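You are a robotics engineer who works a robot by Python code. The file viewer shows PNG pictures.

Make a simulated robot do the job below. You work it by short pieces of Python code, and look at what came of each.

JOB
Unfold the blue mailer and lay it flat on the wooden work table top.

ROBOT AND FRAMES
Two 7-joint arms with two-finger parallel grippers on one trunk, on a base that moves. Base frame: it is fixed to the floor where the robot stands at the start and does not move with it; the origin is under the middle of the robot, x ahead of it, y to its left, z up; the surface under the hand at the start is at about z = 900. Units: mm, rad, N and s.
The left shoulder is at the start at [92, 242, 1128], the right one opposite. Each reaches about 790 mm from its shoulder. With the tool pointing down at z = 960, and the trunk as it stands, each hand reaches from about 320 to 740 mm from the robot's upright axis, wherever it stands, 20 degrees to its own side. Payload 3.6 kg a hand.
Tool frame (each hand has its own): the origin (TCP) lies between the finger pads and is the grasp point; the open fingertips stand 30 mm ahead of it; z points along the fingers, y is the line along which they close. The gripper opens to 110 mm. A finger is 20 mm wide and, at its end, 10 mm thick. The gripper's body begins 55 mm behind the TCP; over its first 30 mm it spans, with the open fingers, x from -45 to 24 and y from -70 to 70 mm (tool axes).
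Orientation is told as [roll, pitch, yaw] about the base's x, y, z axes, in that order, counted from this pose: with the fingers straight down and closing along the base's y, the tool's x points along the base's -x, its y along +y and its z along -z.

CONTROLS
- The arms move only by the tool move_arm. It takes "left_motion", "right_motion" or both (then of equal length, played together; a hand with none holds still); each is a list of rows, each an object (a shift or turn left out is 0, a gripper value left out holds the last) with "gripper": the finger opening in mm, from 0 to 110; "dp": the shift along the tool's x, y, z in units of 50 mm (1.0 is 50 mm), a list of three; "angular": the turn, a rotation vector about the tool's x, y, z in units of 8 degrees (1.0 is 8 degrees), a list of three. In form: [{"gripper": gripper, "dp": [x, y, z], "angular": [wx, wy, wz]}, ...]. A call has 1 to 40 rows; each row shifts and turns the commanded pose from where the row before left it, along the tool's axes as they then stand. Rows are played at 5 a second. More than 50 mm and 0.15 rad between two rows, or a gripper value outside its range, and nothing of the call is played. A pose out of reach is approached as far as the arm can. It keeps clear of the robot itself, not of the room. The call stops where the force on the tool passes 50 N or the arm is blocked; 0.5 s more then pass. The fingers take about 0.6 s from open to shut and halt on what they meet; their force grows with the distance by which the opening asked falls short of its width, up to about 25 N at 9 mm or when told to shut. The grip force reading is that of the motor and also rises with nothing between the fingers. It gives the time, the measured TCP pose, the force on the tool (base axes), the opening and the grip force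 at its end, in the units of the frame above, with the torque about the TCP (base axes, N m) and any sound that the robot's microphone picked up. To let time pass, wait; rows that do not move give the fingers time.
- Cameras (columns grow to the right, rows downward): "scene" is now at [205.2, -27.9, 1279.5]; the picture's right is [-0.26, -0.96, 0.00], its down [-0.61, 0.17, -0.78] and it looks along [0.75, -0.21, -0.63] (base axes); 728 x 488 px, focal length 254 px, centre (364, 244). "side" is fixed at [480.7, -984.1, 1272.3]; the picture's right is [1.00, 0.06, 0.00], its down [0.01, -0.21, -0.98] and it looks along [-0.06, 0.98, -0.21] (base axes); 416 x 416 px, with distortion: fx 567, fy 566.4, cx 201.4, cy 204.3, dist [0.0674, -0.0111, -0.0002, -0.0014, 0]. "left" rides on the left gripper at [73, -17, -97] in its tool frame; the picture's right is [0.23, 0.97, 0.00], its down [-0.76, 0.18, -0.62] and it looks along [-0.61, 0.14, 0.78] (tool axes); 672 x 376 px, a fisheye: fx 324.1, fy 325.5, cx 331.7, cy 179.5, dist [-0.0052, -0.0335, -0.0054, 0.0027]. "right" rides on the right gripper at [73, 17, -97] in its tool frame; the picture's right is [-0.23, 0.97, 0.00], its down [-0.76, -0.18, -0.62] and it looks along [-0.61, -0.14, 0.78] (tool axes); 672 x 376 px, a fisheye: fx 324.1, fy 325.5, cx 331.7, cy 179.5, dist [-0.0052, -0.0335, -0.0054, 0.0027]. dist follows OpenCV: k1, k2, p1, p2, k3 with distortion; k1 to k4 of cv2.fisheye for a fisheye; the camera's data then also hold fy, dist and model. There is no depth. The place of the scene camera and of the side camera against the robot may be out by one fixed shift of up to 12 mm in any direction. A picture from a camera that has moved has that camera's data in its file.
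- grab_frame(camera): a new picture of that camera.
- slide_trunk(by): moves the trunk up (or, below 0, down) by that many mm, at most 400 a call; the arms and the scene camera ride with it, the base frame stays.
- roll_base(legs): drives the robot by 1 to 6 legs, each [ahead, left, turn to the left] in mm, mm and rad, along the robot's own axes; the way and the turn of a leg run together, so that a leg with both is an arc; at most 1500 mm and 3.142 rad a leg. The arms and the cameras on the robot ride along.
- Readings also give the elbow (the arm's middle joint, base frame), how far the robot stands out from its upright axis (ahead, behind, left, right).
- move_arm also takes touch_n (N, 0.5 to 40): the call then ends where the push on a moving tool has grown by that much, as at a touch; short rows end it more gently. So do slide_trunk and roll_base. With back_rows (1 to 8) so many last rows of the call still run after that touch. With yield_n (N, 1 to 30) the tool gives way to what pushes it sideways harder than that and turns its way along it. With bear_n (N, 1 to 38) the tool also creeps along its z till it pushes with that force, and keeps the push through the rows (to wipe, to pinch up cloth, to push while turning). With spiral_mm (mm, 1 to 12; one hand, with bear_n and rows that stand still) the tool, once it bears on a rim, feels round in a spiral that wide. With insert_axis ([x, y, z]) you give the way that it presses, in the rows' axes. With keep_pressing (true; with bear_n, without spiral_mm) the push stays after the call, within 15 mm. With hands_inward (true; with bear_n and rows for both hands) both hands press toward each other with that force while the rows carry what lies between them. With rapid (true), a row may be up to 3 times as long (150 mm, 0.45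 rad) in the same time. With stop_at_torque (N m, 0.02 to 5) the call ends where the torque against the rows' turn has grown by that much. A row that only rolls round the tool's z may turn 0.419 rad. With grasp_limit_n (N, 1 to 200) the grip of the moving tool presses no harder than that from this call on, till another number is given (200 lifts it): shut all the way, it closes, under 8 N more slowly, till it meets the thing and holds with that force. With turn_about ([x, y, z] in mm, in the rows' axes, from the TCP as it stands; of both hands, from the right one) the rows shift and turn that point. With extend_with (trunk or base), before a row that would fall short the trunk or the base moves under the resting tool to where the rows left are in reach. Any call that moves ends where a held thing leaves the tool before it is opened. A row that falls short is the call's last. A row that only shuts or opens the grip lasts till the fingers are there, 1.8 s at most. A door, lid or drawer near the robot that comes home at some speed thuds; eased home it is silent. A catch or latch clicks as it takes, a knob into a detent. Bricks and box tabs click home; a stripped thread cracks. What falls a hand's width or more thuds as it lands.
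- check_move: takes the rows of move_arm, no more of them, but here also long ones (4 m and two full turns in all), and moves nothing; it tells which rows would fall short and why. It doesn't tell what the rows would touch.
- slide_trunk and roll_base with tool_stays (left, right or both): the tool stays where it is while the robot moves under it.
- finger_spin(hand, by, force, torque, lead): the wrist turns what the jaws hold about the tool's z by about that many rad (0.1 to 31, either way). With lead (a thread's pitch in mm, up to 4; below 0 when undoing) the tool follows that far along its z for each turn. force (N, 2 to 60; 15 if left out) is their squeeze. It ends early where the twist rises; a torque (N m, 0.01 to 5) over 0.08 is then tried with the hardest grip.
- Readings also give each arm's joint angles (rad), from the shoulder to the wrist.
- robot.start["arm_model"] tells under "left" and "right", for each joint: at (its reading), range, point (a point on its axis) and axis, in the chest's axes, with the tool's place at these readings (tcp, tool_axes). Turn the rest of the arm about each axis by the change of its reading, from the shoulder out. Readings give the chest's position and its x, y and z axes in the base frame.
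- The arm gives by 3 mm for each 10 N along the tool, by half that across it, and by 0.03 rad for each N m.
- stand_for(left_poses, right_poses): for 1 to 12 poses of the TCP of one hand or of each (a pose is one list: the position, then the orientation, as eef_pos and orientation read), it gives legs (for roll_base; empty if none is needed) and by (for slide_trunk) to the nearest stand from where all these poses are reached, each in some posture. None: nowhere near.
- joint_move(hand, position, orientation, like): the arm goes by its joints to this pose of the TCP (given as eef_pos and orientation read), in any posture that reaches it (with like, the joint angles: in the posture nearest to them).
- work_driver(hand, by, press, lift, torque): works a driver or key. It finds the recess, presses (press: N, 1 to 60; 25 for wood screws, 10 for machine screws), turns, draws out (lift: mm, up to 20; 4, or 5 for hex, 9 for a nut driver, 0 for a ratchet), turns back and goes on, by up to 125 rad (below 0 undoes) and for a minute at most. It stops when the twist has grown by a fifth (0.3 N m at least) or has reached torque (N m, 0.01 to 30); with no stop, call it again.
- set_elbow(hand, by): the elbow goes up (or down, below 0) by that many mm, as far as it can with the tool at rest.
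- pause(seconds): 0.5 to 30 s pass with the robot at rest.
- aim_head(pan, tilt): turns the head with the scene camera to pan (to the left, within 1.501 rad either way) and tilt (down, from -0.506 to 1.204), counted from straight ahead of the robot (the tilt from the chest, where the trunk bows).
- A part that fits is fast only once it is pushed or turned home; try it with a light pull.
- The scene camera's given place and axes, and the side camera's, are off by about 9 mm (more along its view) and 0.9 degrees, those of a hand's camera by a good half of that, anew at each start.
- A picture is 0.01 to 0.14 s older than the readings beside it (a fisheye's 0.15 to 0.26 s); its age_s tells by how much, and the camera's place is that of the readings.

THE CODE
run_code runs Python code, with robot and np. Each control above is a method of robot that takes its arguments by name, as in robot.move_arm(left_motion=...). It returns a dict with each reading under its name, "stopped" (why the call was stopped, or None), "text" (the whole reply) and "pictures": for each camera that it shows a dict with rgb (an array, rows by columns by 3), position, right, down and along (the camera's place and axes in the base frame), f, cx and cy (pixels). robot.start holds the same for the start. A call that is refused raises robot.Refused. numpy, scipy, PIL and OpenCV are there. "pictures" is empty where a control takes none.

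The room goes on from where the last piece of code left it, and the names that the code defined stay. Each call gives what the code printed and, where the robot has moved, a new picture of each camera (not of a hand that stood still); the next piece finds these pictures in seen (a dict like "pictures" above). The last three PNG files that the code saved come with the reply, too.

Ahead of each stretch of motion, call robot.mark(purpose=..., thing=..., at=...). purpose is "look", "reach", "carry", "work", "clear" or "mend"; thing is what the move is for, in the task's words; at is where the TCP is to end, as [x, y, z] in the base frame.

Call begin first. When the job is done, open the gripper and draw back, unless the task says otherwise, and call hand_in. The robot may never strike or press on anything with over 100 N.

Request:
begin()

```text
The code runs in /workdir/runs/start0.
clock: 0.0
left_eef_pos: [409.1, 49.4, 1154.2]
left_orientation: [0.001, 0.0, 0.0]
left_wrist_force: [-0.1, 0.0, -0.8]
left_wrist_torque: [0.01, 0.01, -0.02]
left_width: 110.2
left_grip_force: 0.1
left_joint angles: [2.41, 0.368, -1.614, 1.754, 2.861, -2.019, 2.068]
left_elbow: [335.8, 327.7, 1304.4]
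right_eef_pos: [340.7, -231.9, 1214.2]
right_orientation: [0.0, 0.003, -0.001]
right_wrist_force: [0.0, -0.6, -0.7]
right_wrist_torque: [-0.04, 0.0, 0.01]
right_width: 109.7
right_grip_force: 0.2
right_joint angles: [2.529, 0.92, -1.463, 2.007, -1.859, 2.588, -2.92]
right_elbow: [243.3, -472.8, 1278.1]
trunk travel left (down, up): [-245.0, 518.0]
robot x, y, heading: [-0.5, 0.0, 0.001]
stands out: [467.0, 271.0, 383.0, 538.0]
chest position: [73.3, -0.1, 1131.6]
chest axes: [[0.9794, 0.0, -0.2018], [0.0, 1.0, 0.0001], [0.2018, -0.0001, 0.9794]]
head pan, tilt: [-0.269, 0.682]
at 0 s; pictures: scene, right, left, side
```

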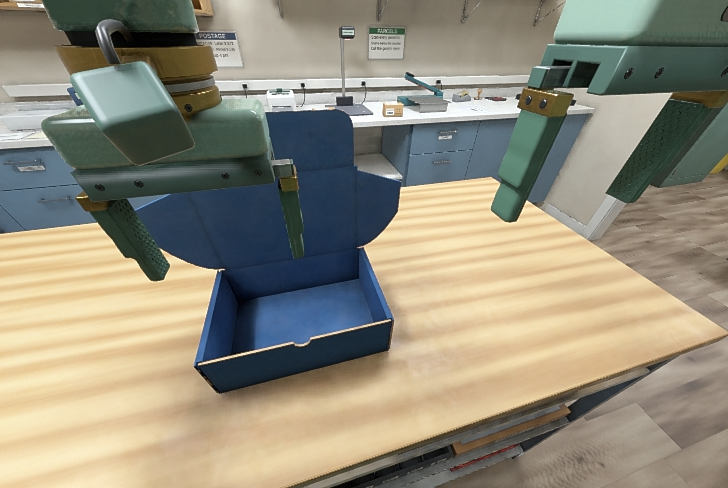

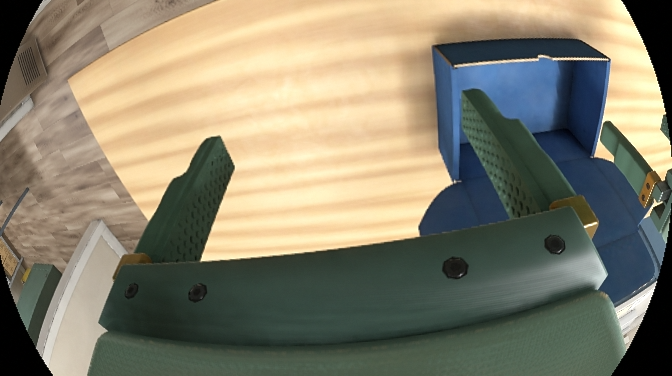

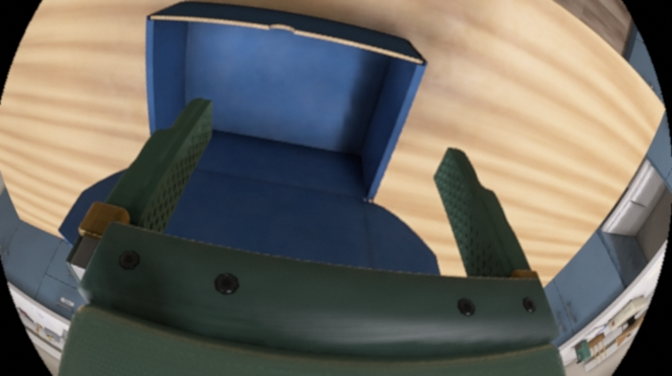

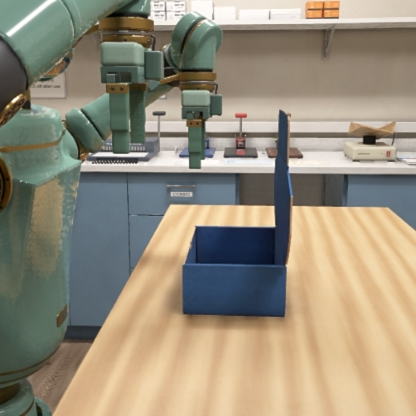

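```python
from PIL import Image
import cv2, os
print(robot.start.keys())
P=robot.start['pictures']
for k,v in P.items():
    print(k,{a:(b if a!='rgb' else b.shape) for a,b in v.items()})
def crop(p,box,s,name):
    im=Image.fromarray(p['rgb']).crop(box)
    im=im.resize((int(im.width*s),int(im.height*s)),Image.BICUBIC); im.save(name)
crop(P['scene'],(120,90,440,410),3.5,'a.png')
crop(P['left'],(100,0,460,260),3.3,'b.png')
crop(P['right'],(400,20,672,300),3.8,'c.png')
print(robot.start['arm_model'])
print([m for m in dir(robot) if not m.startswith('_')])
```

```text
dict_keys(['stopped', 'text', 'clock', 'left_eef_pos', 'left_orientation', 'left_wrist_force', 'left_wrist_torque', 'left_width', 'left_grip_force', 'left_joint angles', 'left_elbow', 'right_eef_pos', 'right_orientation', 'right_wrist_force', 'right_wrist_torque', 'right_width', 'right_grip_force', 'right_joint angles', 'right_elbow', 'trunk travel left (down, up)', 'robot x, y, heading', 'stands out', 'chest position', 'chest axes', 'head pan, tilt', 'pictures', 'arm_model'])
scene {'position': array([ 205.2,  -27.9, 1279.5]), 'right': array([-0.2648, -0.9643,  0.    ]), 'down': array([-0.6085,  0.1671, -0.7758]), 'along': array([ 0.7481, -0.2055, -0.631 ]), 'f': 254.2, 'cx': 364.0, 'cy': 244.0, 'age_s': 0.023, 'rgb': (488, 728, 3)}
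right {'position': array([ 268.1, -215.9, 1313.2]), 'right': array([2.284e-01, 9.735e-01, 6.000e-04]), 'down': array([ 0.7621, -0.1792,  0.6222]), 'along': array([ 0.6059, -0.1417, -0.7829]), 'f': 324.1, 'cx': 331.7, 'cy': 179.5, 'fy': 325.5, 'dist': array([-0.0052, -0.0335, -0.0054,  0.0027]), 'model': 'fisheye', 'age_s': 0.195, 'rgb': (376, 672, 3)}
left {'position': array([ 336.1,   32.5, 1250.5]), 'right': array([-0.2291,  0.9734,  0.0019]), 'down': array([0.7608, 0.1778, 0.6242]), 'along': array([ 0.6073,  0.1444, -0.7813]), 'f': 324.1, 'cx': 331.7, 'cy': 179.5, 'fy': 325.5, 'dist': array([-0.0052, -0.0335, -0.0054,  0.0027]), 'model': 'fisheye', 'age_s': 0.219, 'rgb': (376, 672, 3)}
side {'position': array([ 480.7, -984.1, 1272.3]), 'right': array([0.998 , 0.0633, 0.    ]), 'down': array([ 0.0135, -0.2126, -0.977 ]), 'along': array([-0.0619,  0.9751, -0.213 ]), 'f': 567.0, 'cx': 201.4, 'cy': 204.3, 'fy': 566.4, 'dist': array([ 0.0674, -0.0111, -0.0002, -0.0014,  0.    ]), 'model': 'radial', 'age_s': 0.027, 'rgb': (416, 416, 3)}
{'left': {'at': [2.41047, 0.36896, -1.61478, 1.75336, 2.8599, -2.01847, 2.06769], 'range': [[-1.15192, 2.96706], [-0.40143, 2.56563], [-2.56563, 2.56563], [0.03491, 2.51327], [-2.86234, 2.86234], [-2.86234, 2.86234], [-3.00197, 3.00197]], 'point': [[19.4, 173.8, 0.2], [19.4, 241.8, 0.1], [77.6, 275.6, 65.2], [221.5, 327.2, 223.8], [255.1, 242.1, 255.1], [285.6, 49.9, 276.4], [296.8, 49.8, 222.6]], 'axis': [[0.0, -1.0, 0.0001], [-0.7448, 0.0001, 0.6673], [-0.6224, -0.3607, -0.6946], [0.7335, 0.0409, -0.6784], [-0.1556, 0.9818, -0.1091], [-0.8472, 0.4124, 0.3349], [-0.2029, 0.0008, 0.9792]], 'slides': [False, False, False, False, False, False, False], 'tcp': [324.1, 49.7, 90.4], 'tool_axes': [[-0.9792, -0.0011, -0.2029], [-0.0009, 1.0, -0.001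], [0.2029, -0.0008, -0.9792]]}, 'right': {'at': [2.52916, 0.92014, -1.46241, 2.00695, -1.85843, 2.5878, -2.92046], 'range': [[-1.15192, 2.96706], [-0.40143, 2.56563], [-2.56563, 2.56563], [0.03491, 2.51327], [-2.86234, 2.86234], [-2.86234, 2.86234], [-3.00197, 3.00197]], 'point': [[19.3, -173.6, 0.2], [19.3, -241.6, 0.2], [51.9, -316.1, 46.6], [138.6, -472.3, 175.6], [169.3, -404.6, 237.4], [205.5, -231.9, 322.3], [216.5, -231.9, 268.4]], 'axis': [[0.0, -1.0, 0.0001], [0.8185, -0.0001, -0.5745], [0.348, -0.7957, 0.4959], [-0.8631, -0.0654, 0.5007], [0.1847, 0.882, 0.4336], [-0.0858, 0.8447, -0.5282], [0.2012, 0.0, -0.9795]], 'slides': [False, False, False, False, False, False, False], 'tcp': [243.7, -231.9, 136.2], 'tool_axes': [[-0.9795, -0.0004, -0.2012], [-0.0004, 1.0, -0.0001], [0.2012, 0.0, -0.9795]]}}
['Refused', 'start']
at 0 s; pictures: a.png, b.png, c.png
```

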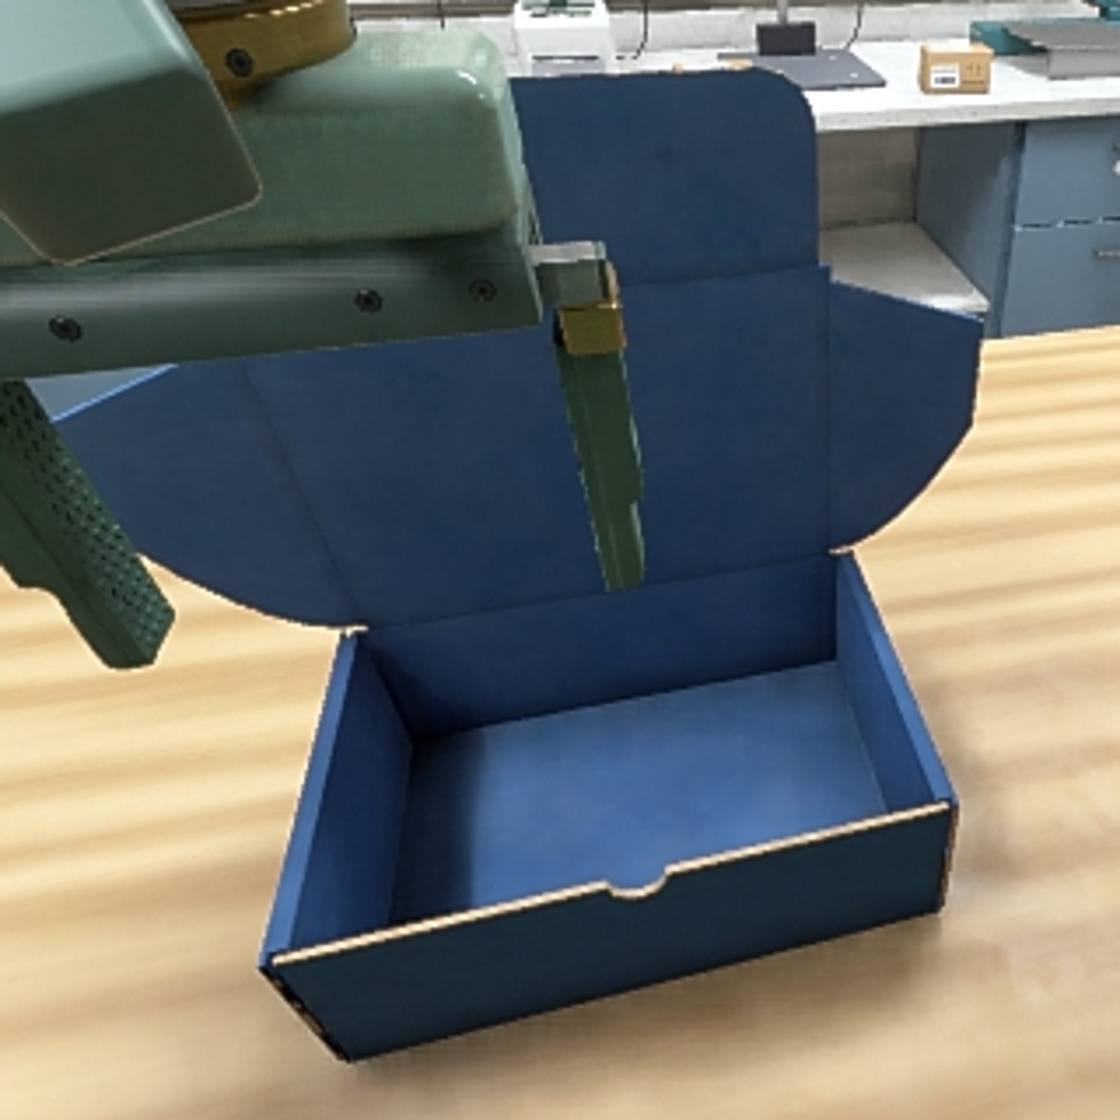

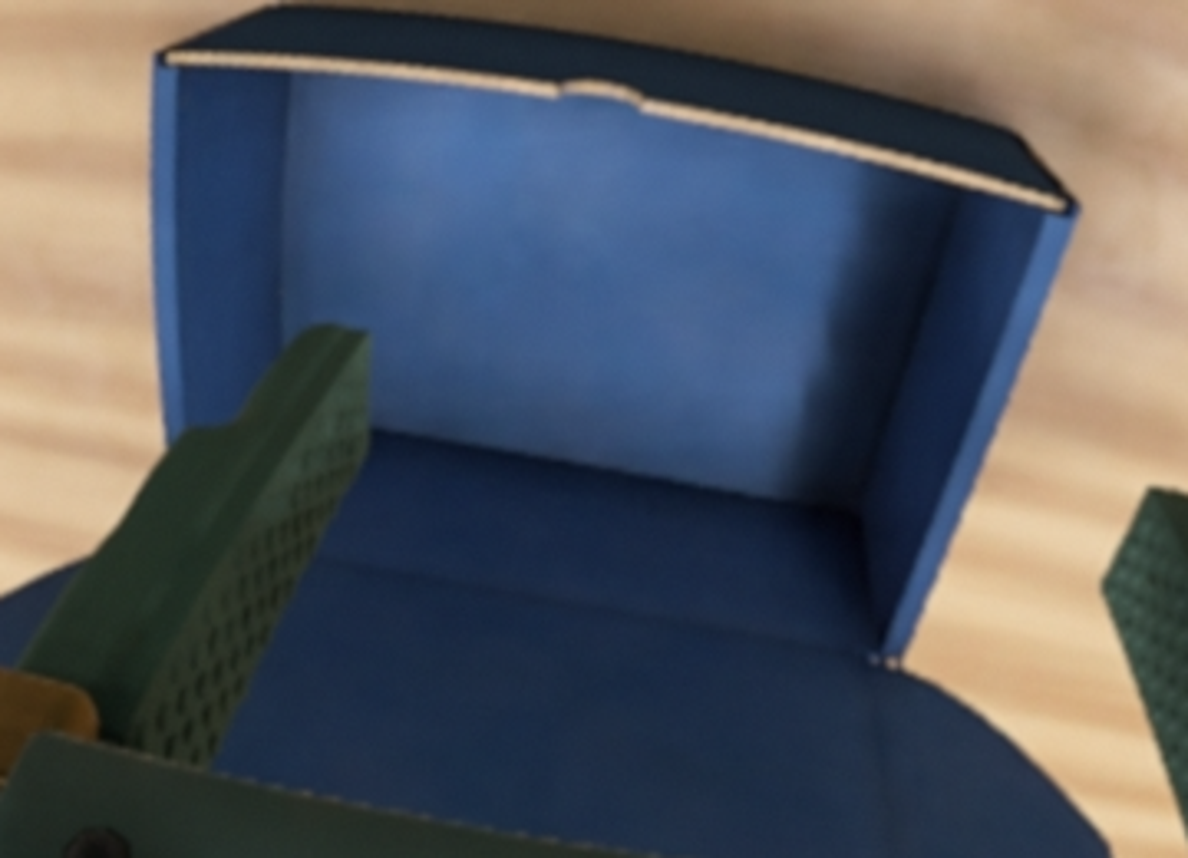

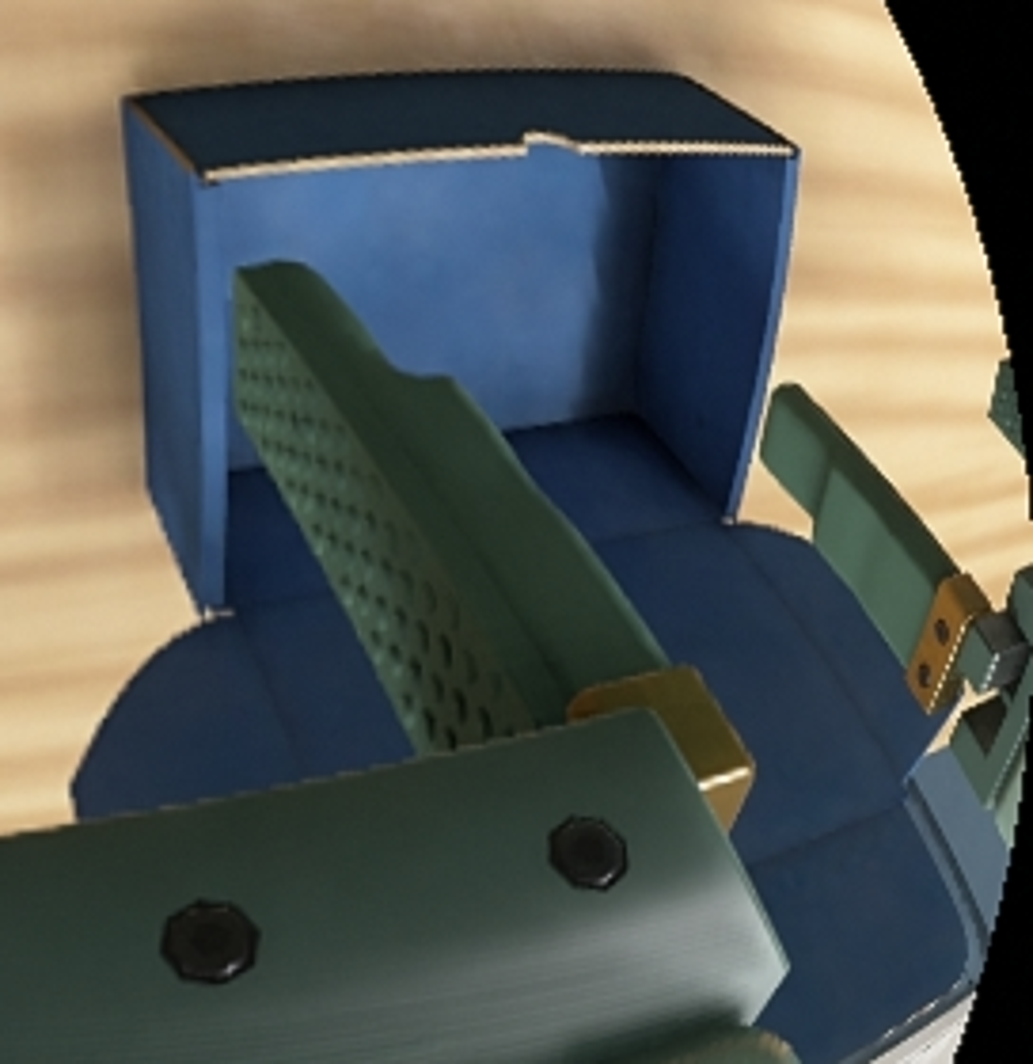

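```python
from scipy.spatial.transform import Rotation as Rot
from scipy.optimize import least_squares
np.set_printoptions(precision=1,suppress=True)
def ray(p,u,v):
    K=np.array([[p['f'],0,p['cx']],[0,p.get('fy',p['f']),p['cy']],[0,0,1.]])
    pt=np.array([[[u,v]]],float)
    m=p.get('model')
    if m=='fisheye': x,y=cv2.fisheye.undistortPoints(pt,K,np.array(p['dist'],float))[0,0]
    elif m=='radial': x,y=cv2.undistortPoints(pt,K,np.array(p['dist'],float))[0,0]
    else: x,y=(u-p['cx'])/p['f'],(v-p['cy'])/p['f']
    d=x*np.array(p['right'])+y*np.array(p['down'])+np.array(p['along'])
    return np.array(p['position'],float),d/np.linalg.norm(d)
def proj(p,X):
    X=np.atleast_2d(np.array(X,float))-np.array(p['position'])
    c=np.stack([X@p['right'],X@p['down'],X@p['along']],1)
    m=p.get('model'); fy=p.get('fy',p['f'])
    if m=='fisheye':
        r=np.hypot(c[:,0],c[:,1]); th=np.arctan2(r,c[:,2]); k=p['dist']
        td=th*(1+k[0]*th**2+k[1]*th**4+k[2]*th**6+k[3]*th**8)
        x=c[:,0]/r*td; y=c[:,1]/r*td
    else:
        x=c[:,0]/c[:,2]; y=c[:,1]/c[:,2]
        if m=='radial':
            k=p['dist']; r2=x*x+y*y; s=1+k[0]*r2+k[1]*r2*r2
            x,y=x*s+2*k[2]*x*y+k[3]*(r2+2*x*x), y*s+k[2]*(r2+2*y*y)+2*k[3]*x*y
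    return np.stack([p['f']*x+p['cx'],fy*y+p['cy']],1)
def onz(p,u,v,z):
    o,d=ray(p,u,v); return o+d*(z-o[2])/d[2]
def tri(obs):
    A=np.zeros((3,3));b=np.zeros(3);R=[]
    for p,u,v in obs:
        o,d=ray(p,u,v);M=np.eye(3)-np.outer(d,d);A+=M;b+=M@o;R.append((o,M))
    X=np.linalg.solve(A,b)
    return X,[round(float(np.linalg.norm(M@(X-o))),1) for o,M in R]
S,L,Rr,D=P['scene'],P['left'],P['right'],P['side']
sc=lambda x,y:(S,120+x/3.5-.5,90+y/3.5-.5)
lc=lambda x,y:(L,100+x/3.3-.5,y/3.3-.5)
rc=lambda x,y:(Rr,400+x/3.8-.5,20+y/3.8-.5)
print('front right top',tri([sc(957,802),lc(157,55),rc(196,180),(D,182.5,264.5)]))
print('front left top',tri([sc(260,966),lc(1080,205),rc(800,150),(D,195.5,226)]))
print('back right top',tri([sc(852,552),rc(200,612),(D,286,265)]))
print('back left top',tri([sc(343,632),lc(900,660),rc(735,520)]))
print('front right bot',tri([sc(942,908),lc(275,5),rc(122,98),(D,183,314)]))
print('front left bot',tri([sc(345,1060),lc(1020,132),rc(680,74)]))
print('back right bot',tri([rc(147,490),(D,285,317)]))
print('in back left',tri([sc(413,738),lc(862,512),rc(638,413)]))
for uv in [(728,337),(492,177),(0,232),(270,488),(500,415)]: print(uv,onz(S,*uv,900))
for uv in [(170,205),(388,207),(53,415),(416,232)]: print(uv,onz(D,*uv,900))
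crop(D,(150,90,330,340),4.5,'a.png')
```

```text
front right top (array([ 396.3, -117.6,  985.2]), [5.8, 4.0, 5.3, 1.9])
front left top (array([397. , 131.8, 986.5]), [7.7, 0.5, 10.6, 3.4])
back right top (array([ 557.5, -118.7,  984.2]), [7.4, 4.1, 3.5])
back left top (array([553.4, 126.8, 993.9]), [8.2, 2.1, 8.2])
front right bot (array([ 396.6, -117.4,  901.5]), [4.3, 4.5, 6.2, 2.7])
front left bot (array([392.4, 126.2, 921. ]), [8.1, 2.9, 5.3])
back right bot (array([ 563.5, -114. ,  898.6]), [2.7, 2.7])
in back left (array([544.6, 116.4, 923.8]), [8.2, 2.1, 7.5])
(728, 337) [ 265.9 -660.6  900. ]
(492, 177) [ 894.9 -682.   900. ]
(0, 232) [943.3 717.5 900. ]
(270, 488) [277.5  58.  900. ]
(500, 415) [ 270.1 -228.4  900. ]
(170, 205) [277.1 704.1 900. ]
(388, 207) [933.6 717.6 900. ]
(53, 415) [ 275.9 -410.4  900. ]
(416, 232) [929.  429.2 900. ]
at 0 s; pictures: a.png
```

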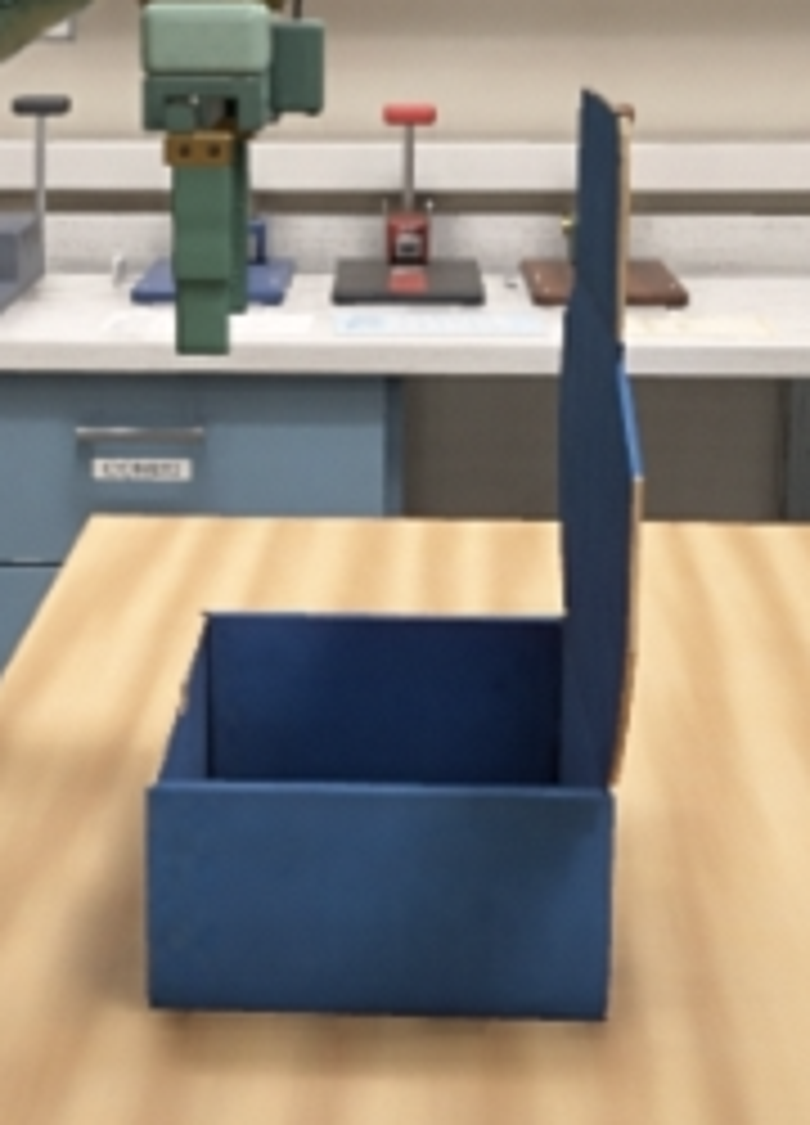

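```python
def grab(cam,n=1):
    acc=None
    for i in range(n):
        r=robot.grab_frame(camera=cam); p=r['pictures'][cam]
        acc=p['rgb'].astype(float) if acc is None else acc+p['rgb']
    p=dict(p); p['rgb']=np.clip(acc/n+.5,0,255).astype(np.uint8); p['f64']=acc/n
    return p
def enh(p,box,s,name,g=0.6,gain=1.0):
    a=p.get('f64',p['rgb']).astype(np.float32)[box[1]:box[3],box[0]:box[2]]
    a=cv2.resize(a,None,fx=s,fy=s,interpolation=cv2.INTER_CUBIC)
    a=np.clip(np.clip(a,0,255)/255*gain,0,1)**g*255
    Image.fromarray(a.astype(np.uint8)).save(name)
S=grab('scene',4);L=grab('left',4);Rr=grab('right',4);D=grab('side',2)
enh(S,(180,230,410,400),6,'a.png',0.7,1.5)
enh(L,(130,0,440,220),4.5,'b.png',0.7,1.5)
enh(Rr,(420,25,630,195),6,'c.png',0.7,1.5)
```

```text
at 0 s; pictures: a.png, b.png, c.png
```

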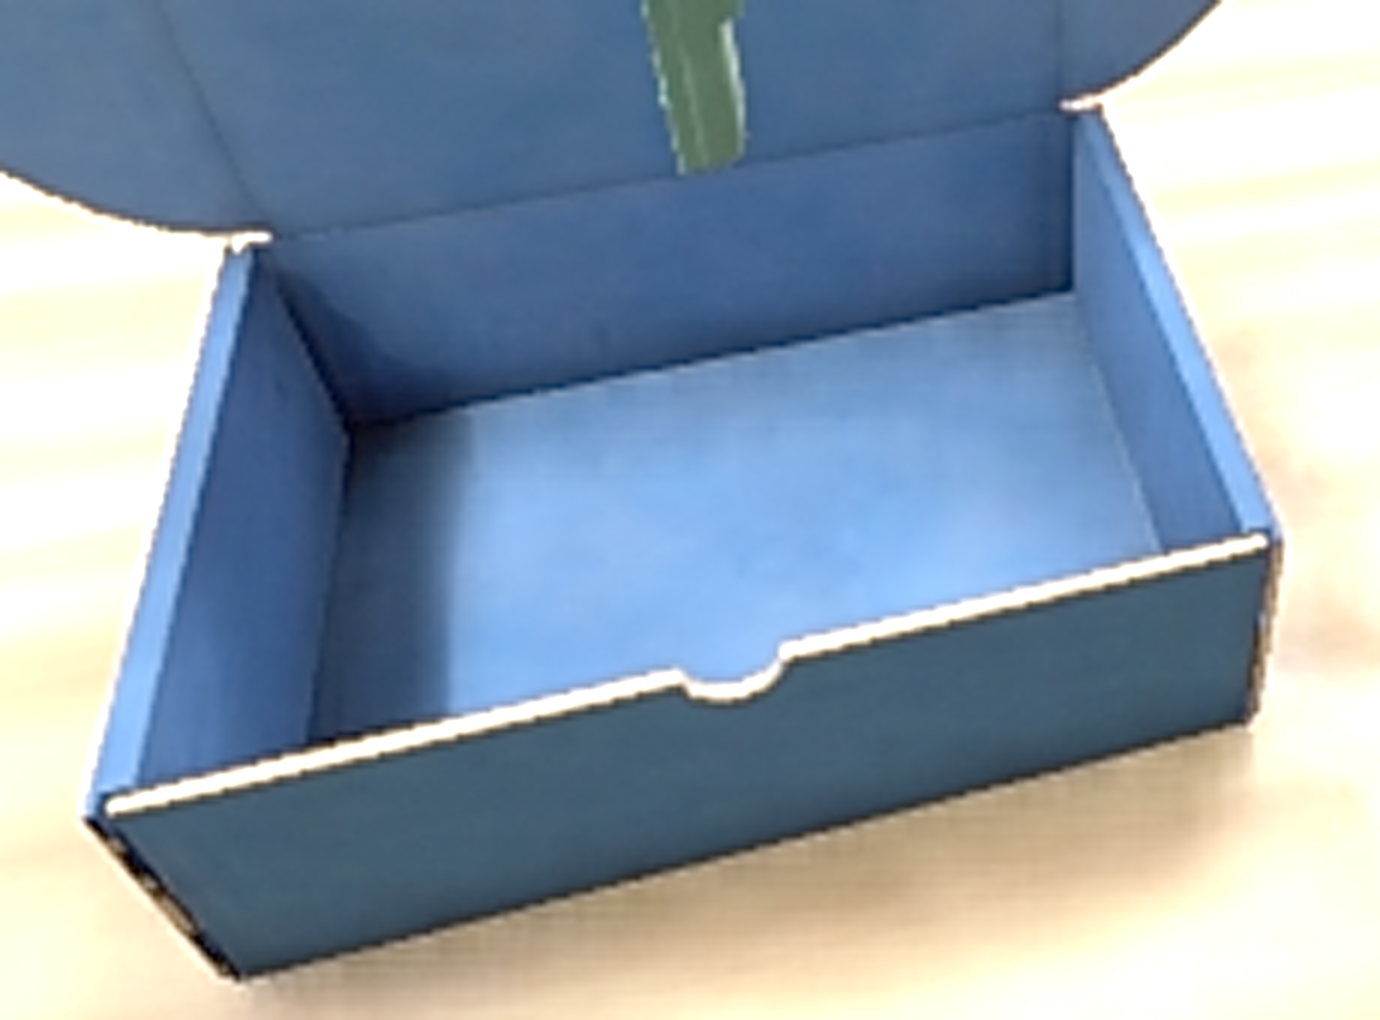

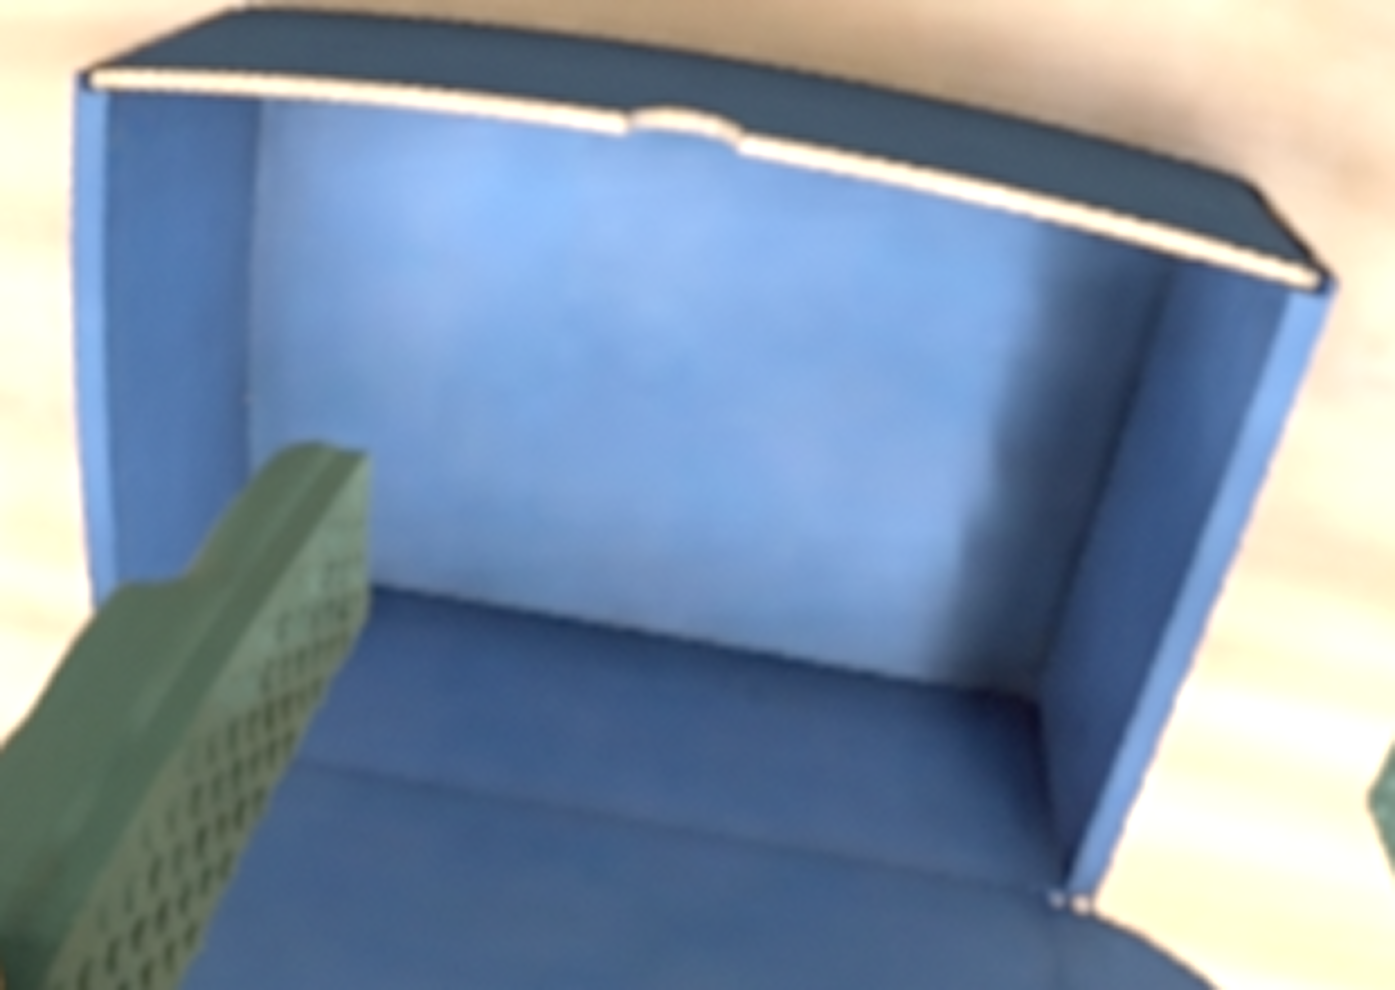

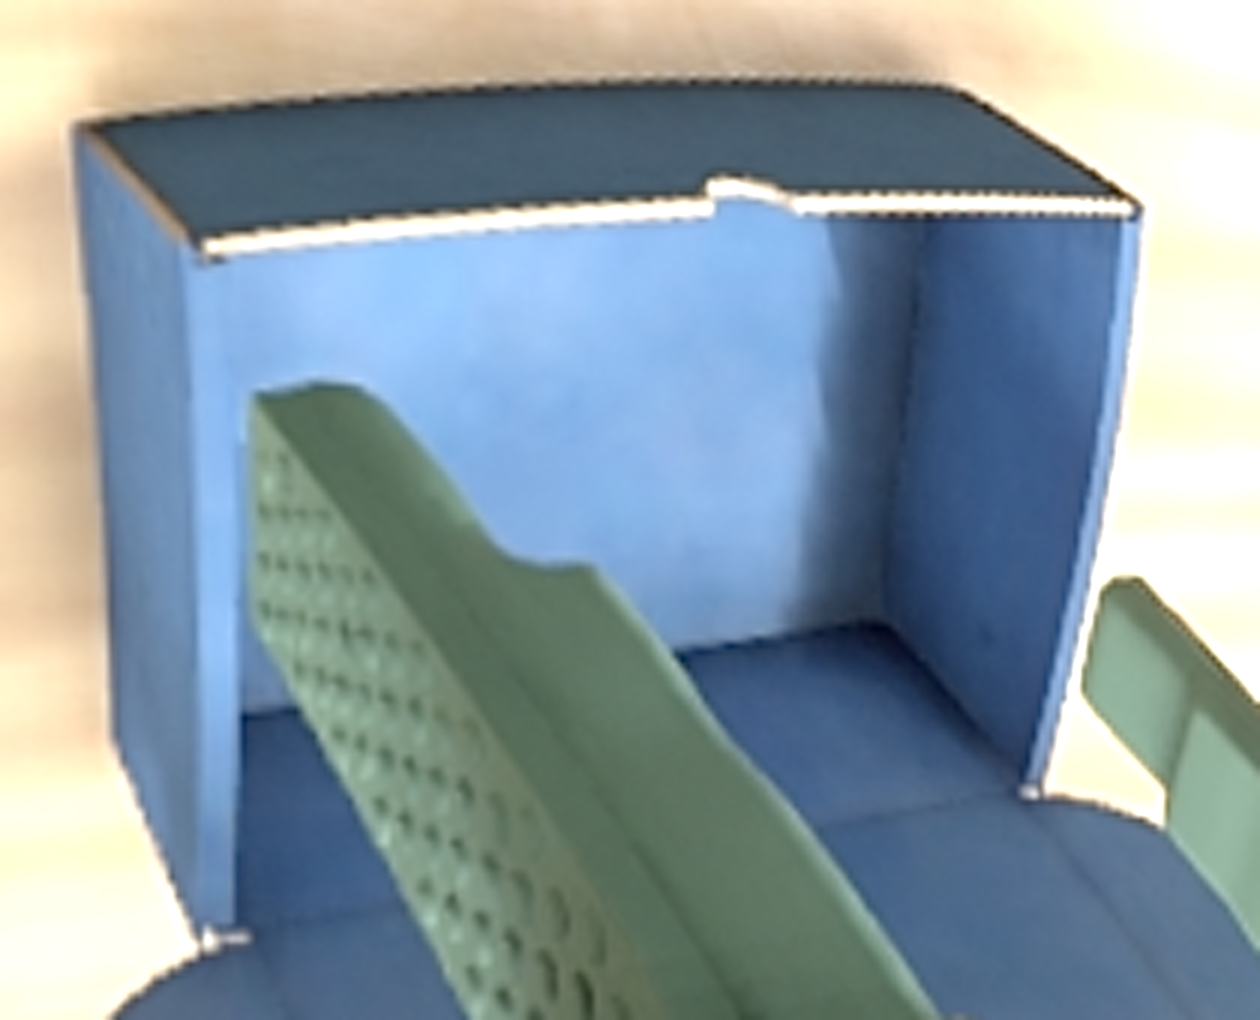

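```python
def corr(p,c,local=True):
    # c: shift (cam axes, mm), rotvec (cam axes, deg)
    M=np.stack([p['right'],p['down'],p['along']],1).astype(float)
    q=dict(p); q['position']=np.array(p['position'])+M@c[:3]
    M2=M@Rot.from_rotvec(np.radians(c[3:6])).as_matrix()
    q['right'],q['down'],q['along']=M2.T
    return q
fS=lambda x,y:(180+x/6-.5,230+y/6-.5)
fL=lambda x,y:(130+x/4.5-.5,y/4.5-.5)
fR=lambda x,y:(420+x/6-.5,25+y/6-.5)
fD=lambda x,y:(150+x/4.5-.5,90+y/4.5-.5)
fS0=lambda x,y:(120+x/3.5-.5,90+y/3.5-.5)
obs=[('scene','FLT',fS(85,815)),('scene','FRT',fS(1282,533)),('scene','BLT',fS(226,248)),('scene','BRT',fS(1102,108)),('scene','FLB',fS(232,978)),('scene','FRB',fS(1256,718)),('scene','iBLB',fS(349,428)),('scene','iBRB',fS(1074,290)),
('left','FRT',fL(76,74)),('left','FLT',fL(1338,278)),('left','BLT',fL(1097,905)),('left','FRB',fL(240,6)),('left','FLB',fL(1255,182)),('left','iBLB',fL(1040,697)),
('right','FRT',fR(187,245)),('right','FLT',fR(1142,205)),('right','BRT',fR(198,935)),('right','BLT',fR(1042,792)),('right','FRB',fR(74,124)),('right','FLB',fR(960,90)),('right','BRB',fR(113,750)),('right','iBLB',fR(888,625)),
('side','FRT',fD(148,790)),('side','BRT',fD(612,793)),('side','FRB',fD(149,1007)),('side','BRB',fD(607,1019)),('side','FLT',fD(203,612))]
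known=[('side',[340.7,-231.9-62,1184.2],fD(202,353)),('side',[409.1,49.4-62,1124.2],(194.5,168.5))]
cams={'scene':S,'left':L,'right':Rr,'side':D}
def bpt(n,b):
    x0,y0,yaw,Dx,Wy,H,z0,t=b
    i=n[0]=='i'; n=n.lstrip('i')
    x=(-Dx/2 if n[0]=='F' else Dx/2); y=(Wy/2 if n[1]=='L' else -Wy/2); z=z0+(H if n[2]=='T' else 0)
    if i: x-=3; y-=np.sign(y)*t; z+=3
    c,s=np.cos(yaw),np.sin(yaw)
    return np.array([x0+c*x-s*y,y0+s*x+c*y,z])
names=list(cams)
def res(v):
    b=v[:8]; C={n:corr(cams[n],v[8+6*i:14+6*i]) for i,n in enumerate(names)}
    r=[]
    for c,n,uv in obs: r+=list((proj(C[c],bpt(n,b))[0]-uv)/0.7)
    for c,X,uv in known: r+=list((proj(C[c],X)[0]-uv)/1.0)
    for i,n in enumerate(names):
        s=(6,0.6) if n in('scene','side') else (3,0.35)
        r+=list(v[8+6*i:11+6*i]/s[0])+list(v[11+6*i:14+6*i]/s[1])
    r.append((b[6]-900)/3)
    return np.array(r)
v0=np.r_[476,5,0,160,250,83,900,10,np.zeros(24)]
o=least_squares(res,v0); print(np.round(o.x[:8],3).tolist()); print(o.x[8:].reshape(4,6)); print(o.fun)
CC={n:o.x[8+6*i:14+6*i] for i,n in enumerate(names)}; B0=o.x[:8]
for n in ['FLT','FRT','BLT','BRT']: print(n,bpt(n,B0))
Sc=corr(S,CC['scene'])
for uv in [(728,337),(492,177),(0,232),(270,488),(500,415)]: print(uv,onz(Sc,*uv,900))
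def onx(p,u,v,x):
    o,d=ray(p,u,v); return o+d*(x-o[0])/d[0]
for n,xy in dict(lidTR=(830,267),flapTR=(982,320),flapMR=(972,425),tuckTR=(760,68),tuckR=(816,130),hinge=(830,552)).items(): print(n,onx(Sc,*fS0(*xy),bpt('BRT',B0)[0]))
crop(S,(60,150,320,300),5,'a.png');crop(D,(90,40,240,190),7,'b.png')
```

```text
[453.019, 2.353, -0.024, 160.732, 251.127, 82.484, 906.1, 9.539]
[[   1.9    3.1  -24.8   -0.5    0.8    0.3]
 [   4.2  -14.6  -14.3    0.6   -0.8    1.4]
 [  -5.7  -13.4   -8.5    0.9   -0.8   -0.5]
 [-122.3  -20.4  -19.    -0.9    5.3   -1.5]]
[ -0.6  -0.4  -0.4   0.9  -0.3   0.    0.4  -1.4   0.1   0.2   0.1   0.
   0.2   0.5   1.    0.2   0.2  -2.4   0.8   0.8   0.5  -0.2  -0.2  -0.8
  -2.   -0.8  -0.1   2.3   0.8  -2.1   0.7   0.2   0.5   2.3   1.7  -0.1
  -0.7  -0.6  -1.9   0.4  -0.7  -1.6  -1.5   0.6   7.9  -0.4   0.3   4.9
   4.7  -2.3  -3.5  -0.   -5.   -0.9 -23.5  -5.5  18.8   4.5   0.3   0.5
  -4.1  -0.8   1.4   0.5   1.4  -4.9  -4.8   1.8  -2.4   4.   -1.9  -4.5
  -2.8   2.7  -2.4  -1.5 -20.4  -3.4  -3.2  -1.4   8.8  -2.5   2. ]
FLT [375.7 129.8 988.6]
FRT [ 369.6 -121.2  988.6]
BLT [536.4 125.9 988.6]
BRT [ 530.3 -125.1  988.6]
(728, 337) [ 234.2 -683.   900. ]
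(492, 177) [ 876.4 -704.2  900. ]
(0, 232) [937.7 717.8 900. ]
(270, 488) [256.5  62.5 900. ]
(500, 415) [ 244.8 -233.6  900. ]
lidTR [ 530.3 -114.2 1144.7]
flapTR [ 530.3 -185.5 1111.8]
flapMR [ 530.3 -186.  1055.6]
tuckTR [ 530.3  -89.5 1220.6]
tuckR [ 530.3 -109.5 1198.5]
hinge [ 530.3 -112.1  989.9]
at 0 s; pictures: a.png, b.png
```

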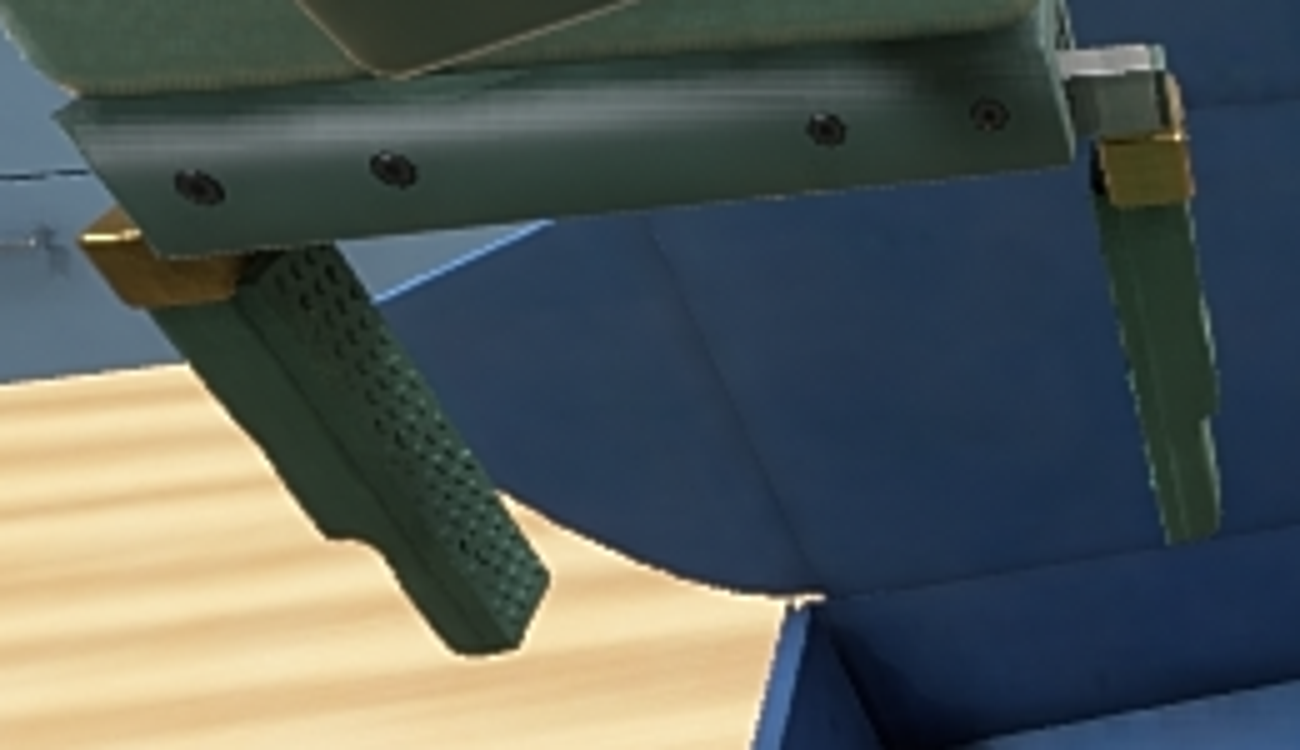

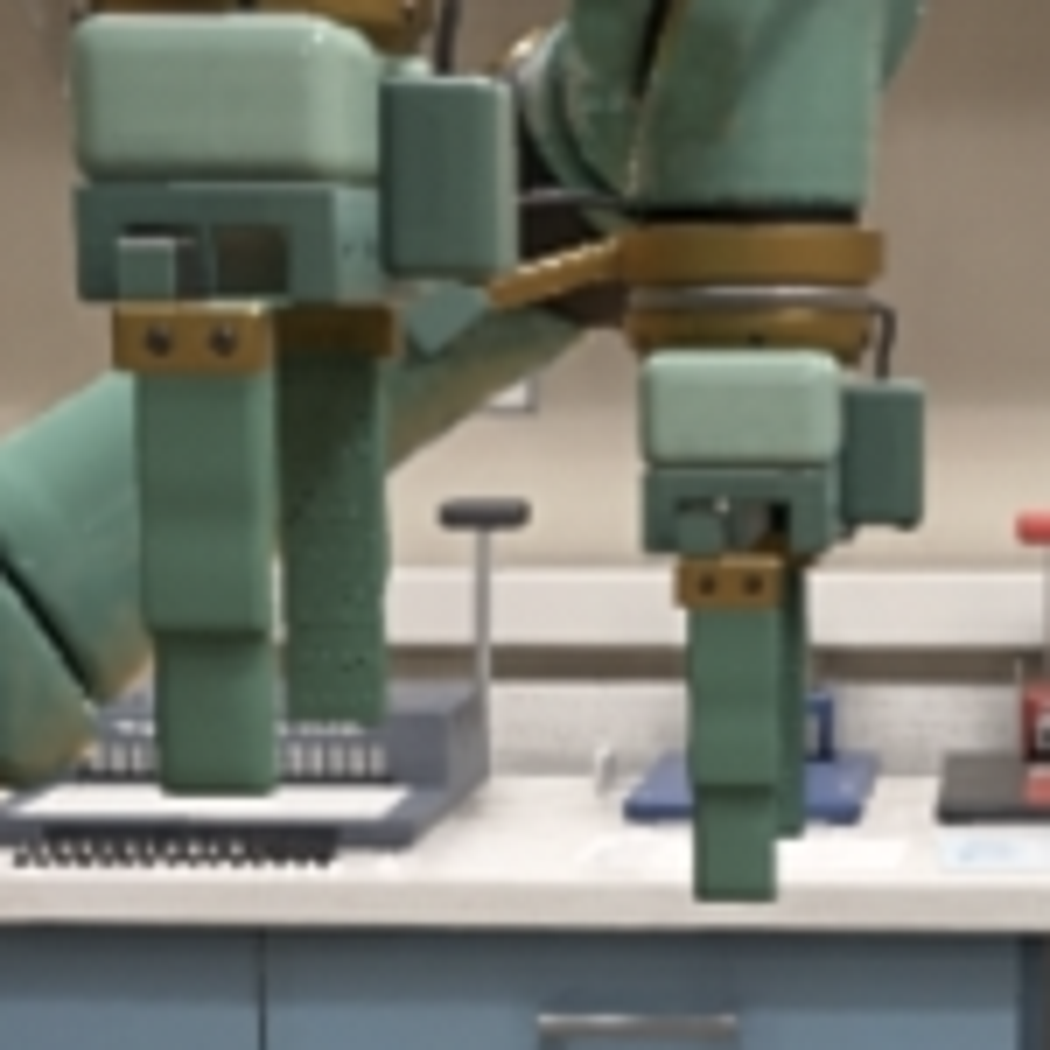

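```python
gD=lambda x,y:(90+x/7-.5,40+y/7-.5)
gS=lambda x,y:(60+x/5-.5,150+y/5-.5)
known=[('side',[340.7,-231.9-62,1184.2],gD(218,793)),('side',[409.1,49.4-62,1124.2],gD(735,899)),('side',[340.7,-231.9+55,1184.2],gD(335,723)),
('scene',[399.1,104.5,1124.2],gS(518,652)),('scene',[419.1,104.5,1124.2],gS(551,578)),('scene',[399.1,-5.7,1124.2],gS(1168,544))]
o=least_squares(res,v0); print(np.round(o.x[:8],3).tolist()); print(o.x[8:].reshape(4,6)); print(o.fun)
CC={n:o.x[8+6*i:14+6*i] for i,n in enumerate(names)}; B0=o.x[:8]
for n in ['FLT','FRT','BLT','BRT']: print(n,bpt(n,B0))
Sc=corr(S,CC['scene'])
for uv in [(728,337),(492,177),(0,232),(270,488),(500,415)]: print(uv,onz(Sc,*uv,B0[6]))
for n,xy in dict(lidTR=(830,267),flapTR=(982,320),flapMR=(972,425),tuckTR=(760,68),tuckR=(816,130),hinge=(830,552)).items(): print(n,onx(Sc,*fS0(*xy),bpt('BRT',B0)[0]))
crop(S,(470,0,728,240),5,'a.png')
```

```text
[480.097, 5.883, -0.005, 163.482, 254.07, 81.769, 901.855, 9.948]
[[-4.4 -7.8 -7.3  0.   0.2 -0.3]
 [ 1.3 -0.5 -0.2 -0.1 -0.4  0.5]
 [-1.2  0.7  4.1 -0.1 -0.5 -1. ]
 [ 1.6  2.3  2.9  0.1  0.1  0.3]]
[-0.1 -0.3 -0.1  0.7  0.   0.4  0.1 -1.  -0.4  0.5  0.4 -0.5  0.   0.2
  0.4 -0.   0.7 -0.8  0.5  1.4  0.2 -1.1 -0.6 -0.5 -1.2 -1.1  0.1  2.
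  0.2  0.3  0.4  0.3  0.5  1.9  0.7 -1.1 -0.3  0.5 -1.1 -0.2  0.2 -1.8
 -1.3 -0.2 -0.1 -0.2  0.1  1.4  0.3 -0.3 -0.1 -0.7  0.1 -0.   0.3  0.1
 -0.7 -0.2 -0.1  0.   0.2  0.1  0.5 -0.4 -0.9 -0.1 -0.7 -1.3 -1.2  0.
  0.4 -0.5  0.4 -0.2 -0.1 -0.4 -1.3  1.5 -0.4  0.2  1.4 -0.3 -1.5 -2.9
  0.3  0.4  0.5  0.2  0.1  0.4  0.6]
FLT [399.  133.3 983.6]
FRT [ 397.7 -120.7  983.6]
BLT [562.5 132.5 983.6]
BRT [ 561.2 -121.6  983.6]
(728, 337) [ 268.2 -680.7  901.9]
(492, 177) [ 917.7 -701.2  901.9]
(0, 232) [948.2 725.1 901.9]
(270, 488) [278.9  61.7 901.9]
(500, 415) [ 271.8 -231.9  901.9]
lidTR [ 561.2 -110.7 1142.3]
flapTR [ 561.2 -183.  1109.7]
flapMR [ 561.2 -183.4 1052.9]
tuckTR [ 561.2  -85.3 1219.4]
tuckR [ 561.2 -105.8 1197. ]
hinge [ 561.2 -108.8  985.4]
at 0 s; pictures: a.png
```

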